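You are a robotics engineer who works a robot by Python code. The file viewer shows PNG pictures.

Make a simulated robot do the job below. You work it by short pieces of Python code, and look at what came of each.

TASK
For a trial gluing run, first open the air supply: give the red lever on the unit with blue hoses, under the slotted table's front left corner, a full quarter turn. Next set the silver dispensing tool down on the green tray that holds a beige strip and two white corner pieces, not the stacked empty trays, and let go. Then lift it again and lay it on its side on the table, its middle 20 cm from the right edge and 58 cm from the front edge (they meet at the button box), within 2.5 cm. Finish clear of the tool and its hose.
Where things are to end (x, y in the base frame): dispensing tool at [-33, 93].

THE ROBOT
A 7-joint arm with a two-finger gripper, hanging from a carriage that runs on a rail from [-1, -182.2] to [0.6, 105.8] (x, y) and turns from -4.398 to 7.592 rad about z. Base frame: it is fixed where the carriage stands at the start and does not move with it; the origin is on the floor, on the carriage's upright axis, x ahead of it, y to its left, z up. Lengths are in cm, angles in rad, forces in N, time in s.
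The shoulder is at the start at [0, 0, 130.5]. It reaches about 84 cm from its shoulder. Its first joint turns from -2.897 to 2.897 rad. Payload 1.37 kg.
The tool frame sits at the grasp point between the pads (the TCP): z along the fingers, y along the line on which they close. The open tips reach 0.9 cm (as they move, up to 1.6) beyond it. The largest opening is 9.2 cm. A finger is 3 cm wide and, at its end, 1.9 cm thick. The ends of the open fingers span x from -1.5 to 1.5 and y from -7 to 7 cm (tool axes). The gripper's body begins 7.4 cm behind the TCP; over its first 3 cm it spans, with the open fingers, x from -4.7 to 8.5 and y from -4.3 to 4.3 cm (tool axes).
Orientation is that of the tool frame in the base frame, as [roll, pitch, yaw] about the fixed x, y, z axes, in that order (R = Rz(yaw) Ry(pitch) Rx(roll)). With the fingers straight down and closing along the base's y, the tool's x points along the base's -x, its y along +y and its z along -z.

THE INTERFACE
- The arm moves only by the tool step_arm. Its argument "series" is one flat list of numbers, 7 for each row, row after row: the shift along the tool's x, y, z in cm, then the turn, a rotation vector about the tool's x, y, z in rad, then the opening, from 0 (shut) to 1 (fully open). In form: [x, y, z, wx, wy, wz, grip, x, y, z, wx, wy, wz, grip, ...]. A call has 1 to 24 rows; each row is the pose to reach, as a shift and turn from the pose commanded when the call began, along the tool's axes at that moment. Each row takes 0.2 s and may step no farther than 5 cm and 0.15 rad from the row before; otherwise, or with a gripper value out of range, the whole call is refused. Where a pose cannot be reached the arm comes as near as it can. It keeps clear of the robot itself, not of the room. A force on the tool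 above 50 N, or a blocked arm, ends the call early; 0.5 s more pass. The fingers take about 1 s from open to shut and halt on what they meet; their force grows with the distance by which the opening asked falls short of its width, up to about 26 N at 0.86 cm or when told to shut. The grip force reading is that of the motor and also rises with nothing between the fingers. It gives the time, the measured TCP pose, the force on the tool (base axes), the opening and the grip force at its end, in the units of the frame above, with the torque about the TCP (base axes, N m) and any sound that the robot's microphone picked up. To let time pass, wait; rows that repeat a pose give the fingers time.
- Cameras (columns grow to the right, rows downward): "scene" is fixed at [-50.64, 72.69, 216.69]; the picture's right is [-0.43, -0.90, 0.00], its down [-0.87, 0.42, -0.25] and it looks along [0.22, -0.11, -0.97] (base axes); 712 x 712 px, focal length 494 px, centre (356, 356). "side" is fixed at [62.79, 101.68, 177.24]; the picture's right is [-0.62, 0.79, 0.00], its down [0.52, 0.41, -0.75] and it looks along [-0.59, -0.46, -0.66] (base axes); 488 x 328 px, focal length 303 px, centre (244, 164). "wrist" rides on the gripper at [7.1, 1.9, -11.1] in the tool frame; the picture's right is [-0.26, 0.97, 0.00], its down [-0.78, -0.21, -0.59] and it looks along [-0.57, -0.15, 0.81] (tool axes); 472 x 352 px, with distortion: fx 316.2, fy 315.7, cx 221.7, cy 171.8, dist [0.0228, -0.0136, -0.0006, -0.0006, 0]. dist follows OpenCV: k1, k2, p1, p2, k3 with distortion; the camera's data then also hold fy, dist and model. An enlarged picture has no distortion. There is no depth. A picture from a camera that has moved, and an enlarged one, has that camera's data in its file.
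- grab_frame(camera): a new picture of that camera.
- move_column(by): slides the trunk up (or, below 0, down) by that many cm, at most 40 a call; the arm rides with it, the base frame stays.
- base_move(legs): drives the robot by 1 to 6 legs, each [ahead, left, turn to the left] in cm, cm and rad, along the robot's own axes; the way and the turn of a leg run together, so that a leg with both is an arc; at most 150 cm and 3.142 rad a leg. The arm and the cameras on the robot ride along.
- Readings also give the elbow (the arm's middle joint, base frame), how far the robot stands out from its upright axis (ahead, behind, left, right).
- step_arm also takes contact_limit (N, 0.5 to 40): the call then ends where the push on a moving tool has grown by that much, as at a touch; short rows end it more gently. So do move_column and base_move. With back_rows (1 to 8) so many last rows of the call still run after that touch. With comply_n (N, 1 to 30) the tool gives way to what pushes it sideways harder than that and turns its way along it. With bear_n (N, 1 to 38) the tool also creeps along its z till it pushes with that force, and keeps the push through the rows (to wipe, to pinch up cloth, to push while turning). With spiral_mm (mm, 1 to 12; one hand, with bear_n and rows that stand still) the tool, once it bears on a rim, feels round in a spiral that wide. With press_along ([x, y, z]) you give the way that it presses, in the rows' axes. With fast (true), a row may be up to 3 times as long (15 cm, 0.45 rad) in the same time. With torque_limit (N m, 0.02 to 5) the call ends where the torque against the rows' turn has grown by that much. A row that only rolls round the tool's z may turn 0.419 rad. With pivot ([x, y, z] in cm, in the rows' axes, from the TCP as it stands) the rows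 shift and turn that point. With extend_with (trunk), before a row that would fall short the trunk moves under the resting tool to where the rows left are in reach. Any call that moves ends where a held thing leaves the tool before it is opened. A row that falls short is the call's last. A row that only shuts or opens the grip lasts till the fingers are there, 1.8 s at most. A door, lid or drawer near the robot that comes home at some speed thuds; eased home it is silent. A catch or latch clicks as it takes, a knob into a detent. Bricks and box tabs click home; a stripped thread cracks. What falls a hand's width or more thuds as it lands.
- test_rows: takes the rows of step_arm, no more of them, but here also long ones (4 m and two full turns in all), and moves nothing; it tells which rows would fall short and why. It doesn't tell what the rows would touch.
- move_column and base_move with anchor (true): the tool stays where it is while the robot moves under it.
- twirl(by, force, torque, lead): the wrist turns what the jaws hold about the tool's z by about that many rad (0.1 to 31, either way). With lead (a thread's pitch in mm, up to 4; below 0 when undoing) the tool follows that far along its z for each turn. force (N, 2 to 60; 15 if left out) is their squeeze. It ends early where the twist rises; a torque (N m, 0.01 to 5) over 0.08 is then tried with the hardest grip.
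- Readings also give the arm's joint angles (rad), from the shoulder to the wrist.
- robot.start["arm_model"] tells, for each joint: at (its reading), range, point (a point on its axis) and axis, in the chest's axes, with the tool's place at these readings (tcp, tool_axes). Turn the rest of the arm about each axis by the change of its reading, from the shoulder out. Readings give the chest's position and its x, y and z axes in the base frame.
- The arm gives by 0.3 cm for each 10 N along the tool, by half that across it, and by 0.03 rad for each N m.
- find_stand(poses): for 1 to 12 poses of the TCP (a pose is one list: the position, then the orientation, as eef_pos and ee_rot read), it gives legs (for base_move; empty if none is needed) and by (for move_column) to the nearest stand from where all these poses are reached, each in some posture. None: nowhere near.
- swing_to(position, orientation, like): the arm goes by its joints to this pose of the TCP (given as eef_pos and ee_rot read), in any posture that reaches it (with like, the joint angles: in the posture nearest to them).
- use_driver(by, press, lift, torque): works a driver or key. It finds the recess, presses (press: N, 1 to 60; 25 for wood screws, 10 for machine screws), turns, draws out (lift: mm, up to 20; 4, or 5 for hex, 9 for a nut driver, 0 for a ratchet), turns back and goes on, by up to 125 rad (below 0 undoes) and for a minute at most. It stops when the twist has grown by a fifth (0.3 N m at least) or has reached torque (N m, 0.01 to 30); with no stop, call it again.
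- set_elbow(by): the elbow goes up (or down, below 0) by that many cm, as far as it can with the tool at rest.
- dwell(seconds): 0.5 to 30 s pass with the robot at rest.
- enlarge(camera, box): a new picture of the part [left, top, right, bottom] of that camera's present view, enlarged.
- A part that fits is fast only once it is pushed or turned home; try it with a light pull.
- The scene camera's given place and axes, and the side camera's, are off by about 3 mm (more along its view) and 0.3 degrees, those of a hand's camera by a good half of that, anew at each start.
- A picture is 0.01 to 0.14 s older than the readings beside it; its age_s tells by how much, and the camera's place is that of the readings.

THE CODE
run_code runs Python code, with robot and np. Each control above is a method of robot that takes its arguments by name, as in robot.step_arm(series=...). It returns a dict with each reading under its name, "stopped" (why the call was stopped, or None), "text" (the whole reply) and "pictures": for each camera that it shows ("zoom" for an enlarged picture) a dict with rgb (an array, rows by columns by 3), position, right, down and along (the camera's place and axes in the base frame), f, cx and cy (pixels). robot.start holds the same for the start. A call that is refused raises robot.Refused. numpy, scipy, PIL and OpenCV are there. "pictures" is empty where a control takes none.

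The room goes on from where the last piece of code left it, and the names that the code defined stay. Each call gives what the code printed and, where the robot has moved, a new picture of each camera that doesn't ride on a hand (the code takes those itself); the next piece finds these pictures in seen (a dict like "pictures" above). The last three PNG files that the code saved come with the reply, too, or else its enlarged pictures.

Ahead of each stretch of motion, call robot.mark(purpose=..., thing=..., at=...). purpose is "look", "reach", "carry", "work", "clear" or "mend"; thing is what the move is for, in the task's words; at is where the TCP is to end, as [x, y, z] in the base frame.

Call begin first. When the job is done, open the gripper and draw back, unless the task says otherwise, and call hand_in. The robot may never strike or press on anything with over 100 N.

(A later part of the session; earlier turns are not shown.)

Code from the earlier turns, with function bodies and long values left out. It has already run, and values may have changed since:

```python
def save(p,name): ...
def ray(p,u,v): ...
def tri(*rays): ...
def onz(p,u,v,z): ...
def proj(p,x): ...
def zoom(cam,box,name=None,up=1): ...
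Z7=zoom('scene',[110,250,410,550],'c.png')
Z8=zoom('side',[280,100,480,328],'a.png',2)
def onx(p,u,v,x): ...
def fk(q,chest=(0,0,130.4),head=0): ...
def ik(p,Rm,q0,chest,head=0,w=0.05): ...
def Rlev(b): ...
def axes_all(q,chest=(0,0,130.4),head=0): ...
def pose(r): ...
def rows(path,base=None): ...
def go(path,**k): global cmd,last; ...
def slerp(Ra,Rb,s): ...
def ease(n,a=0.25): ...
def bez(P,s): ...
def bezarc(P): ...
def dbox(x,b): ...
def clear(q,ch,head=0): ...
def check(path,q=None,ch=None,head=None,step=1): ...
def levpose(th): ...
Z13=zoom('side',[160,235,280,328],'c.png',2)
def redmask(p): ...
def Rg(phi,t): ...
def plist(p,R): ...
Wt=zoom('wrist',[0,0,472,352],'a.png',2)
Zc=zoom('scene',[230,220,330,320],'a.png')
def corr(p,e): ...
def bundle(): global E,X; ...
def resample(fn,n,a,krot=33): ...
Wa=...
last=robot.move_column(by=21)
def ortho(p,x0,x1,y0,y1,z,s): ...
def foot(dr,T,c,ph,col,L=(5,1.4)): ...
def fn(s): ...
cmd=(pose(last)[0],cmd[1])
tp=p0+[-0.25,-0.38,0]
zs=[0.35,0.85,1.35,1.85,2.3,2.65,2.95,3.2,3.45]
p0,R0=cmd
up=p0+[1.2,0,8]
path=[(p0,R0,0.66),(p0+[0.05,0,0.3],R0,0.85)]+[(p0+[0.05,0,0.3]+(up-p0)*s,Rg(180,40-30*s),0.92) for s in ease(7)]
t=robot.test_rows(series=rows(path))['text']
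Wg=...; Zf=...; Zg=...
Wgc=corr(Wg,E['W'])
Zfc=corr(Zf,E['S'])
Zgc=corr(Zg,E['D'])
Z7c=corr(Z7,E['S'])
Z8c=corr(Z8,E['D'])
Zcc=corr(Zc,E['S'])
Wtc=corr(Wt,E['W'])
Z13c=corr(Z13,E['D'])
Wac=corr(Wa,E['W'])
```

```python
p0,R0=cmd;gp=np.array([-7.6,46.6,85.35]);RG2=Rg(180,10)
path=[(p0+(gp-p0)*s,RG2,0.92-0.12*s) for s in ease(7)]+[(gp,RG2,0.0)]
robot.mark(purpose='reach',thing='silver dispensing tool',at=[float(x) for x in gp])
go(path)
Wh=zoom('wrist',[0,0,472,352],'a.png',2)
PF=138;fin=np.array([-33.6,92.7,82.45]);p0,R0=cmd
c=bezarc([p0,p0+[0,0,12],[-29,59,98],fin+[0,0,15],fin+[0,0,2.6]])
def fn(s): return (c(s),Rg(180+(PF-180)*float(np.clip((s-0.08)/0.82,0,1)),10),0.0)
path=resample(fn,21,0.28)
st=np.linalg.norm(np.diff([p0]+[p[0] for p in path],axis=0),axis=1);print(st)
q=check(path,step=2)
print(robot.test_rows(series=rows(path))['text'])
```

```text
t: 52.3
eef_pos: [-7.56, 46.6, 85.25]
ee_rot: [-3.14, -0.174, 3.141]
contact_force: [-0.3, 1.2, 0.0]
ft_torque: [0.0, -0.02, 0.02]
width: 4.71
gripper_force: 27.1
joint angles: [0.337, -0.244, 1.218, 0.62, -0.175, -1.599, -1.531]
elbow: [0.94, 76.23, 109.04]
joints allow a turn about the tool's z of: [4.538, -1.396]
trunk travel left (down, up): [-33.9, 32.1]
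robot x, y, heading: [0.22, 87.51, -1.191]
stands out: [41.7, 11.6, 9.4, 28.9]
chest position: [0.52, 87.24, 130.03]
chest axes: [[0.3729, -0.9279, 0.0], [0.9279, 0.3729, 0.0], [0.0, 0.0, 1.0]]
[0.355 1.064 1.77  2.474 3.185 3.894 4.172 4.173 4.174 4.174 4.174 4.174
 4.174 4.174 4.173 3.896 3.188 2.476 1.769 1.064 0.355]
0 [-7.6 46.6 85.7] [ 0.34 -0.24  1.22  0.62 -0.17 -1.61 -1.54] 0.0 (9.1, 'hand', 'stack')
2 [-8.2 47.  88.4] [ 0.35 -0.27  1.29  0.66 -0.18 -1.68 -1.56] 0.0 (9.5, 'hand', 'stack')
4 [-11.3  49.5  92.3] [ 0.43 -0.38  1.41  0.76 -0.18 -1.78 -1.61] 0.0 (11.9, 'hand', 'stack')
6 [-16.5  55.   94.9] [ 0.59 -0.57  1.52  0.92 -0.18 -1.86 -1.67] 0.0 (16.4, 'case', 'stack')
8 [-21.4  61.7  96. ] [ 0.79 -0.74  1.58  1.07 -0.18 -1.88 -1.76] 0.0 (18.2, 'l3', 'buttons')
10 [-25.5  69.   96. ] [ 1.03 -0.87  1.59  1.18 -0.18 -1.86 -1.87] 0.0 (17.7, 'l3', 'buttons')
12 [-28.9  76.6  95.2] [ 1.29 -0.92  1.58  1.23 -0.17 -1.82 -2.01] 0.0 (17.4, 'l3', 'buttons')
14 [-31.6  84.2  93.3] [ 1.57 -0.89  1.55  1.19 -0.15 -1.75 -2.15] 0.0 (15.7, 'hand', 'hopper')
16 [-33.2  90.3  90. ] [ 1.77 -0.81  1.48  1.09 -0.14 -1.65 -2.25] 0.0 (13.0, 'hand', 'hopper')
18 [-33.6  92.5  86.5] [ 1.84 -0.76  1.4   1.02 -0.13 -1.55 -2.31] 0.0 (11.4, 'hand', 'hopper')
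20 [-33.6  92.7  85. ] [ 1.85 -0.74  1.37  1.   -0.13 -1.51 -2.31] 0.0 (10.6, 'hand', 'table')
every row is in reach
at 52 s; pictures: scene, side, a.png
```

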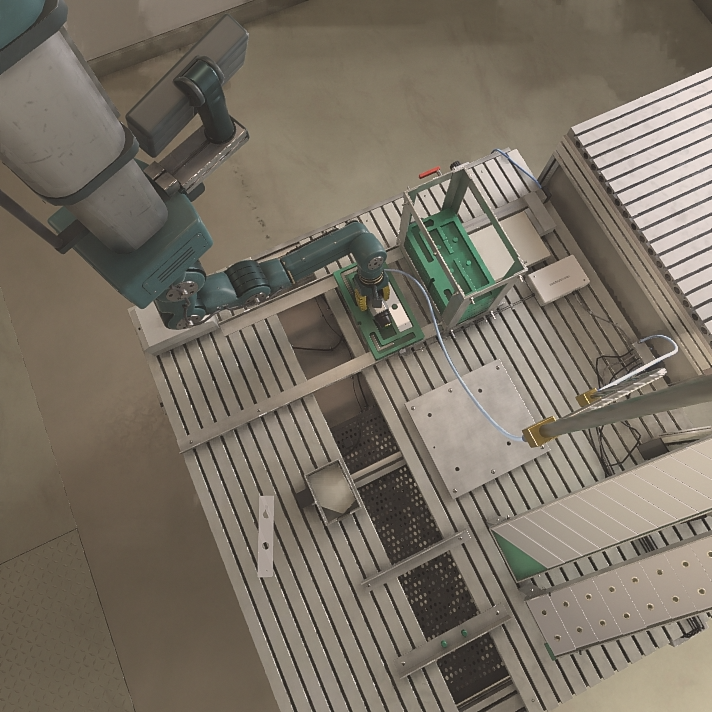

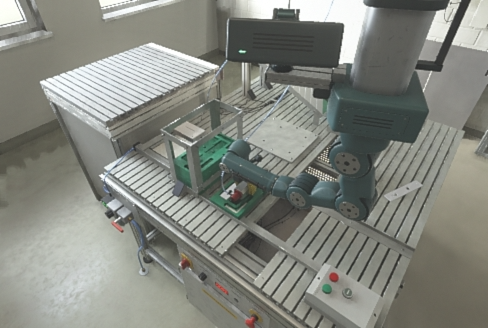

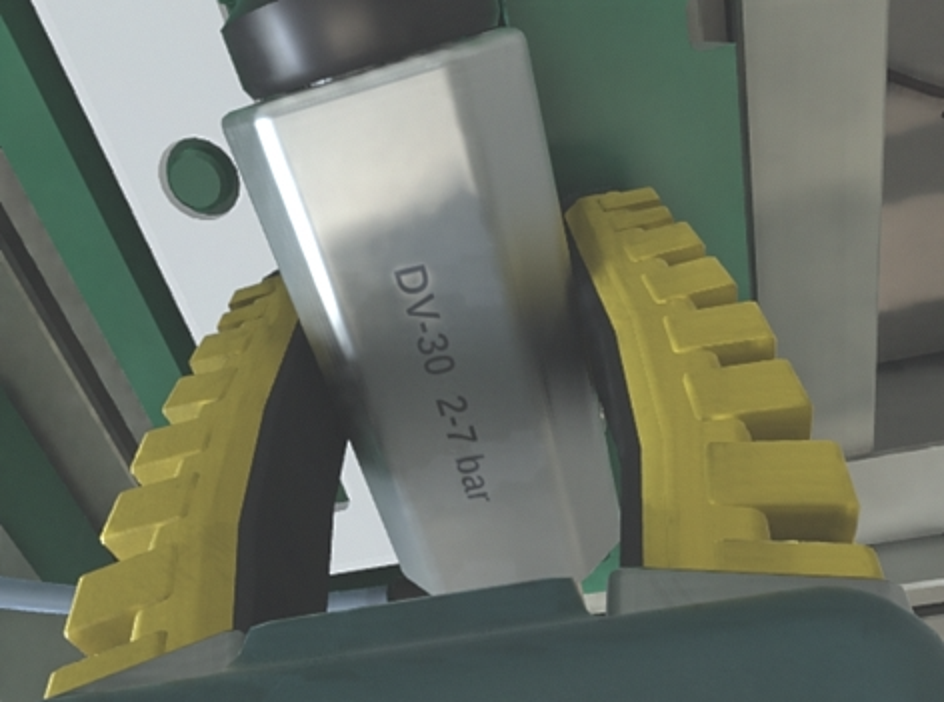

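```python
robot.mark(purpose='carry',thing='silver dispensing tool',at=[float(x) for x in fin])
go(path)
Wi=zoom('wrist',[0,0,472,352],'a.png',2)
Zh=zoom('scene',[190,370,370,550],'b.png')
```

```text
t: 57.0
eef_pos: [-33.79, 92.67, 84.89]
ee_rot: [3.141, -0.17, 2.407]
contact_force: [-0.2, 0.4, -5.2]
ft_torque: [0.04, 0.02, -0.04]
width: 4.71
gripper_force: 26.5
joint angles: [1.859, -0.712, 1.33, 1.023, -0.126, -1.525, -2.316]
elbow: [-1.12, 86.95, 107.09]
joints allow a turn about the tool's z of: [5.236, -0.698]
trunk travel left (down, up): [-33.9, 32.1]
robot x, y, heading: [0.22, 87.51, -1.191]
stands out: [30.9, 25.6, 17.8, 34.1]
chest position: [0.54, 87.24, 130.03]
chest axes: [[0.3729, -0.9279, 0.0001], [0.9279, 0.3729, 0.0002], [-0.0002, 0.0, 1.0]]
at 57 s; pictures: scene, side, a.png, b.png
```

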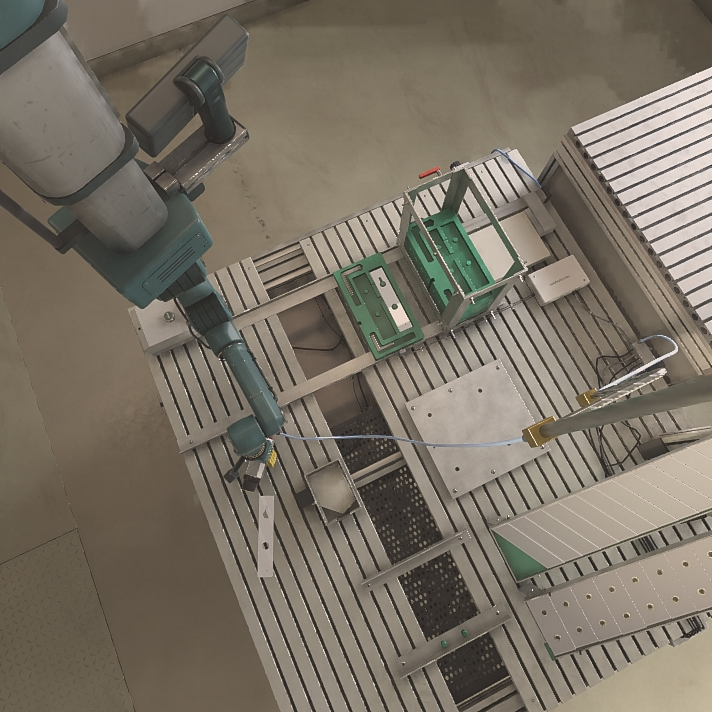

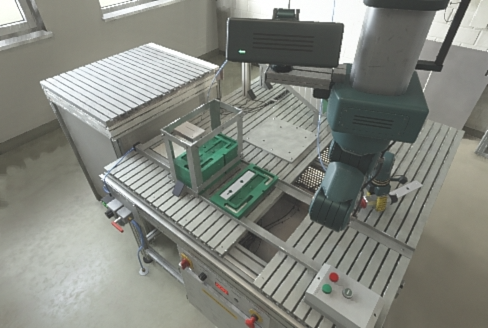

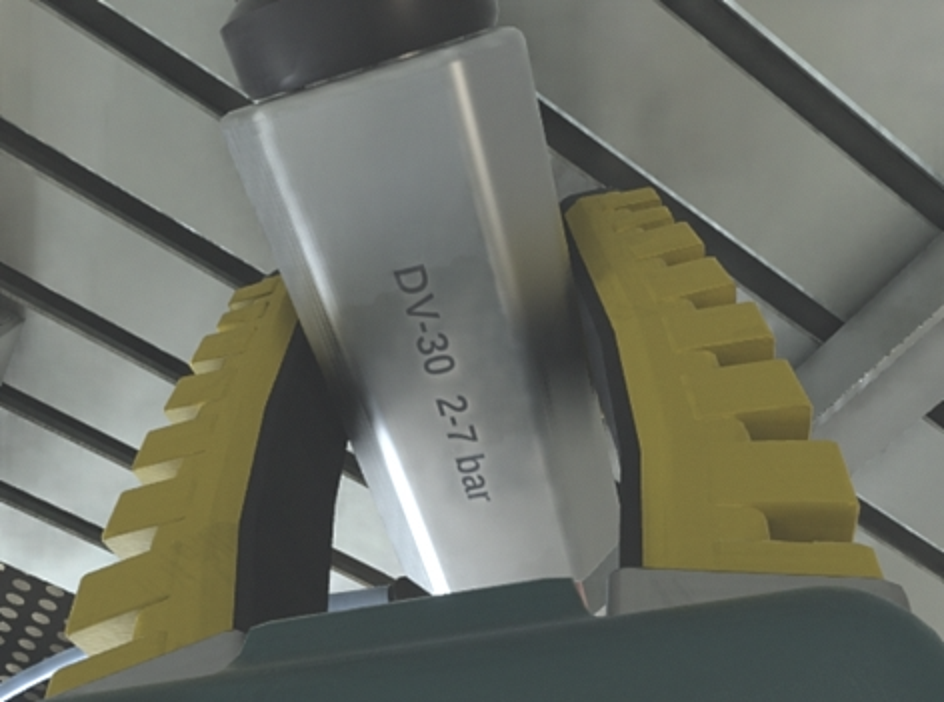

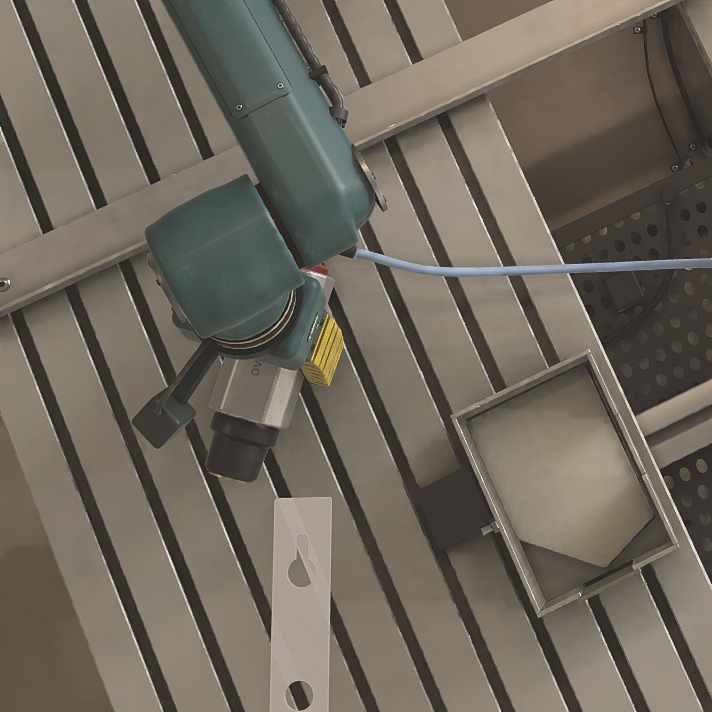

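```python
p0,R0=cmd
zs=[0.4,0.9,1.4,1.85,2.25,2.55,2.8,3.05,3.3]
path=[(p0+np.r_[np.array([0.15,0.15])*min(1,d/1.8),-d],R0,0.0) for d in zs]
go(path,contact_limit=6)
Zi=zoom('side',[340,175,415,225],'b.png',2)
```

```text
t: 59.2
eef_pos: [-33.66, 92.82, 82.55]
ee_rot: [-3.141, -0.172, 2.407]
contact_force: [0.1, -0.6, -4.5]
ft_torque: [0.0, 0.03, 0.02]
width: 4.71
gripper_force: 26.9
joint angles: [1.862, -0.689, 1.279, 0.99, -0.127, -1.463, -2.313]
elbow: [-1.39, 87.15, 106.9]
joints allow a turn about the tool's z of: [5.236, -0.698]
trunk travel left (down, up): [-33.9, 32.1]
robot x, y, heading: [0.22, 87.51, -1.191]
stands out: [30.9, 25.7, 17.5, 34.0]
chest position: [0.53, 87.23, 130.03]
chest axes: [[0.3729, -0.9279, 0.0001], [0.9279, 0.3729, 0.0001], [-0.0001, 0.0, 1.0]]
stopped in row 8: the force on the tool changed by as much as was asked; the commanded pose now lies on the row's line, as far along as the tool got
at 59 s; pictures: scene, side, b.png
```

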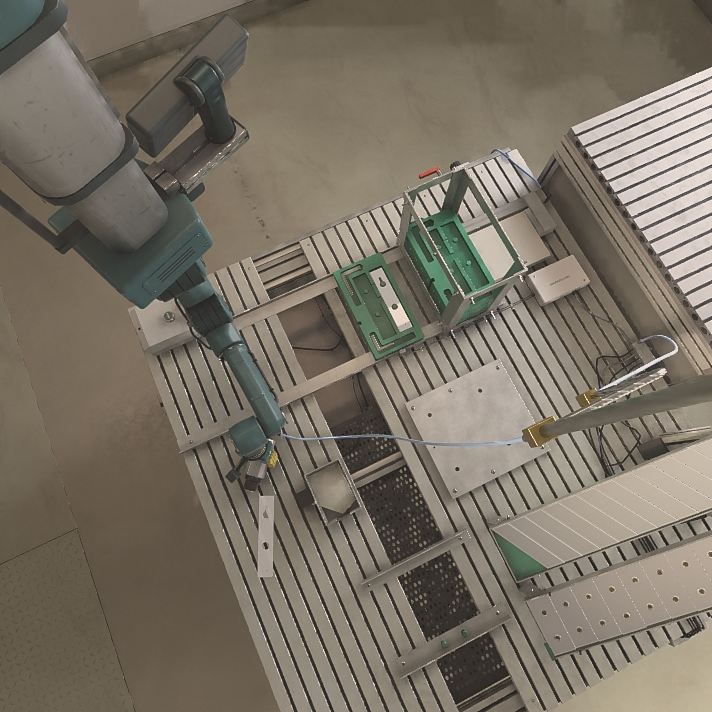

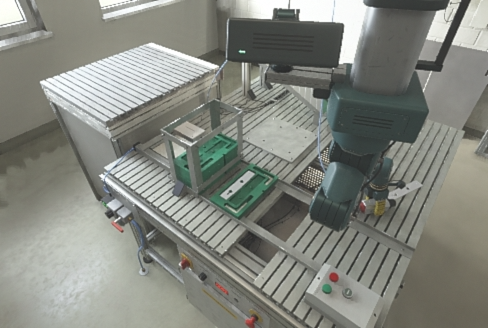

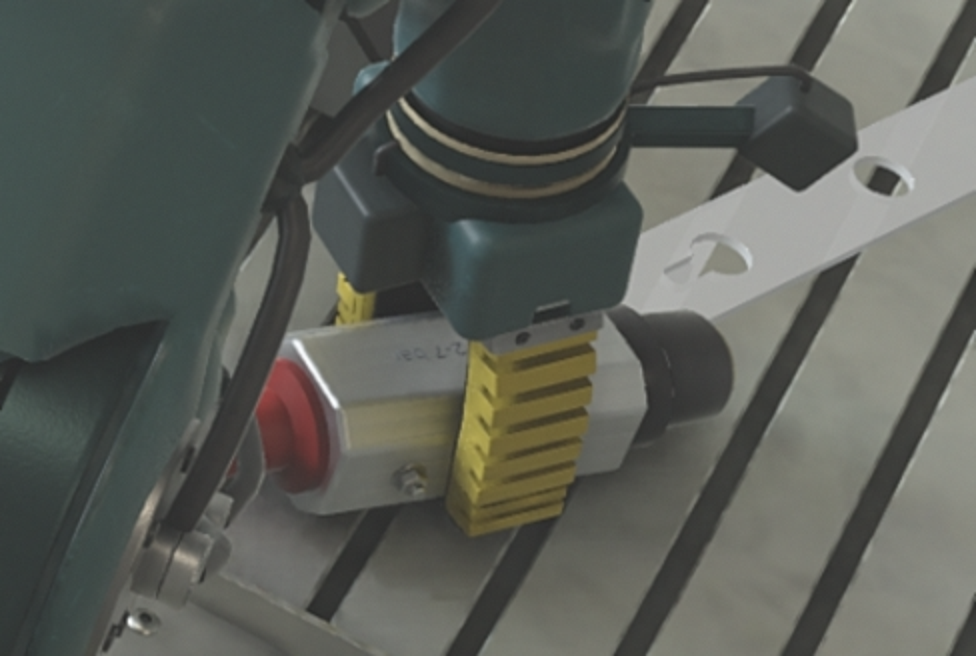

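```python
p0,R0=cmd;end=np.array([-36,110,103.])
c=bezarc([p0,p0+[0,0,14],end])
path=[(p0,R0,0.68),(p0+[0,0,0.2],R0,0.9)]+[(c(s)+[0,0,0.2],slerp(R0,Rg(PF,20),s*s),1.0) for s in ease(11)]
q=check(path,step=3)
t=robot.test_rows(series=rows(path))['text'];print(t)
if t.startswith('every'):
    robot.mark(purpose='clear',thing='silver dispensing tool',at=[float(x) for x in path[-1][0]])
    go(path)
    Zj=zoom('scene',[205,400,325,520],'a.png')
    Zk=zoom('scene',[320,245,440,365],'b.png')
    Zl=zoom('side',[85,195,150,240],'c.png',2)
```

```text
0 [-33.7  92.8  82.6] [ 1.86 -0.68  1.28  0.99 -0.13 -1.46 -2.31] 0.0 (8.1, 'hand', 'table')
3 [-33.7  93.   85.3] [ 1.86 -0.72  1.33  1.03 -0.13 -1.53 -2.32] 0.0 (10.8, 'hand', 'table')
6 [-34.2  96.8  94.5] [ 1.97 -0.73  1.5   1.13 -0.14 -1.74 -2.46] 0.0 (17.4, 'l3', 'buttons')
9 [-35.3 104.9 100.9] [ 2.18 -0.58  1.56  1.07 -0.14 -1.79 -2.69] 0.0 (20.0, 'l3', 'buttons')
12 [-36.  110.  103.2] [ 2.3  -0.47  1.56  1.   -0.13 -1.76 -2.81] 0.0 (21.0, 'l3', 'buttons')
every row is in reach
t: 62.4
eef_pos: [-35.93, 109.96, 103.15]
ee_rot: [3.138, -0.345, 2.414]
contact_force: [-0.5, 0.4, -0.2]
ft_torque: [-0.01, 0.01, 0.01]
width: 9.2
gripper_force: 0.0
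joint angles: [2.309, -0.456, 1.538, 1.016, -0.127, -1.775, -2.815]
elbow: [-7.58, 90.35, 111.82]
joints allow a turn about the tool's z of: [5.76, -0.175]
trunk travel left (down, up): [-33.9, 32.1]
robot x, y, heading: [0.22, 87.51, -1.191]
stands out: [30.9, 40.2, 13.2, 32.2]
chest position: [0.53, 87.24, 130.03]
chest axes: [[0.3729, -0.9279, 0.0], [0.9279, 0.3729, 0.0001], [-0.0001, 0.0, 1.0]]
at 62 s; pictures: scene, side, a.png, b.png, c.png
```

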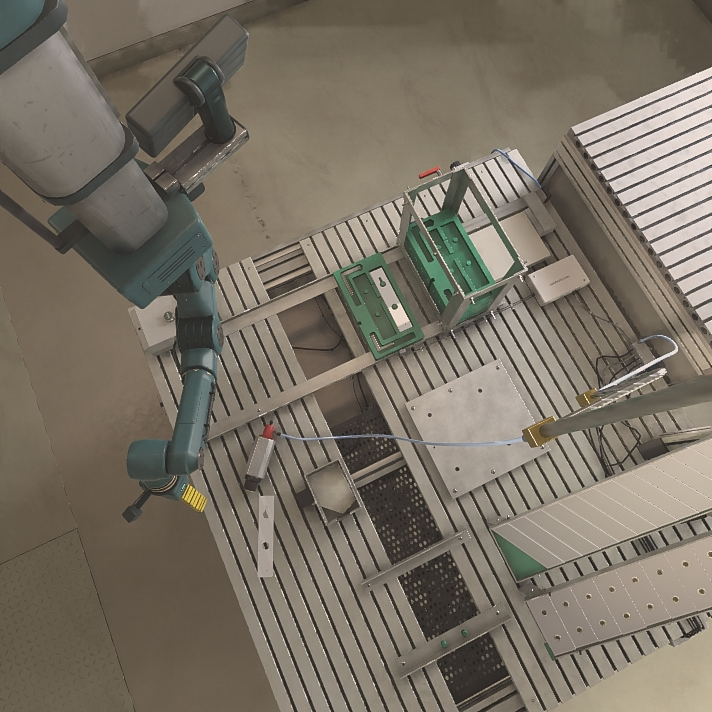

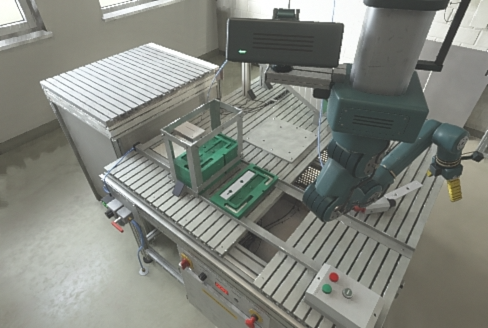

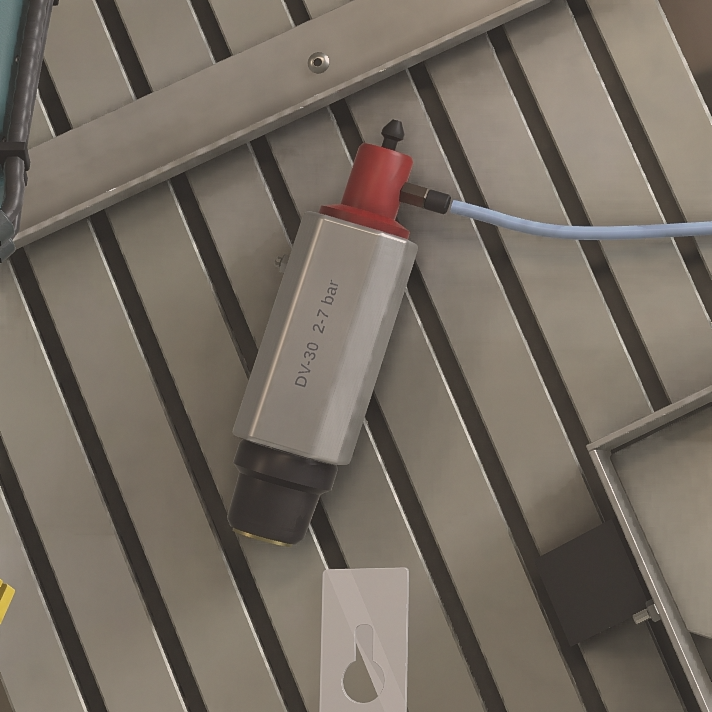

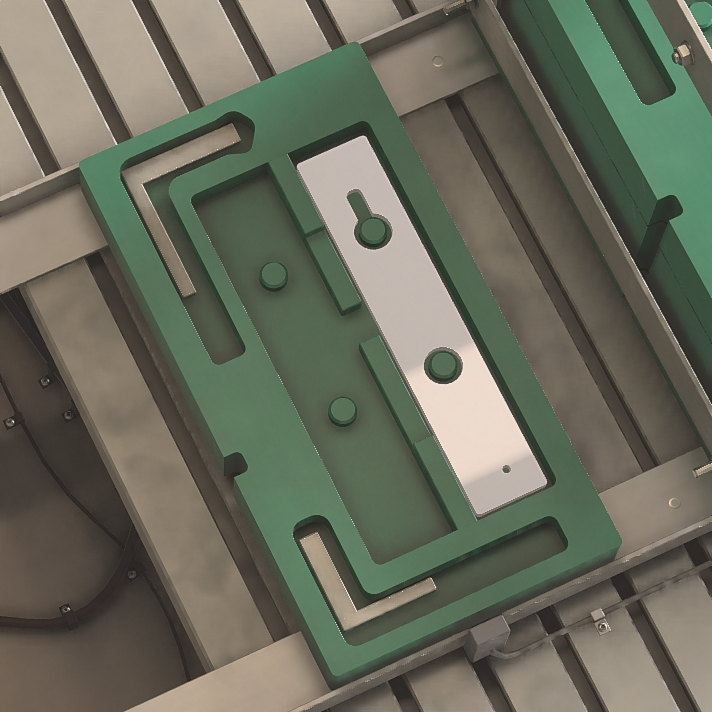

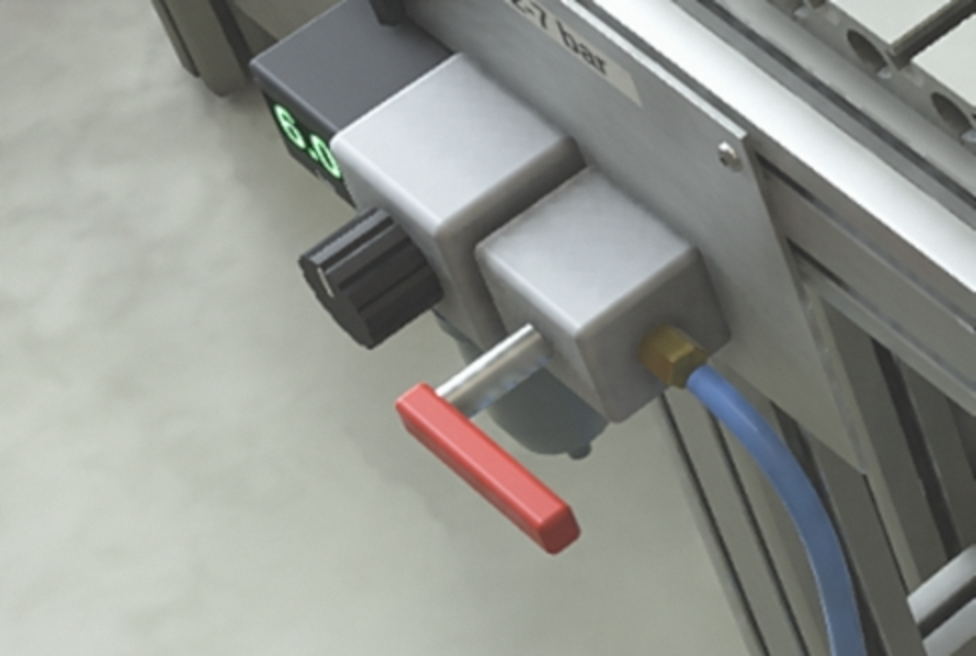

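```python
Zjc=corr(Zj,E['S'])
a=onz(Zjc,396,121,82.4);b=onz(Zjc,266,540,82.4);m=(a+b)/2
bc=np.mean([onz(Zjc,*p,84.75) for p in [(322,216),(387,236),(250,437),(315,457)]],0)
for n,v in(('overall',m),('body',bc)):print(n,v,'off',np.linalg.norm(v[:2]-[-33,93]),'from right',111.9-v[1],'from front',23.7-v[0],22.6-v[0])
```

```text
overall [-33.152  92.313  82.4  ] off 0.7034925525161098 from right 19.586880464085084 from front 56.851976970307675 55.75197697030767
body [-33.542  92.642  84.75 ] off 0.6497400171232324 from right 19.258098615548022 from front 57.24215078289521 56.142150782895214
at 62 s; pictures: none, as the robot has not moved
```

Request:
hand_in()

```text
Handed in.
```

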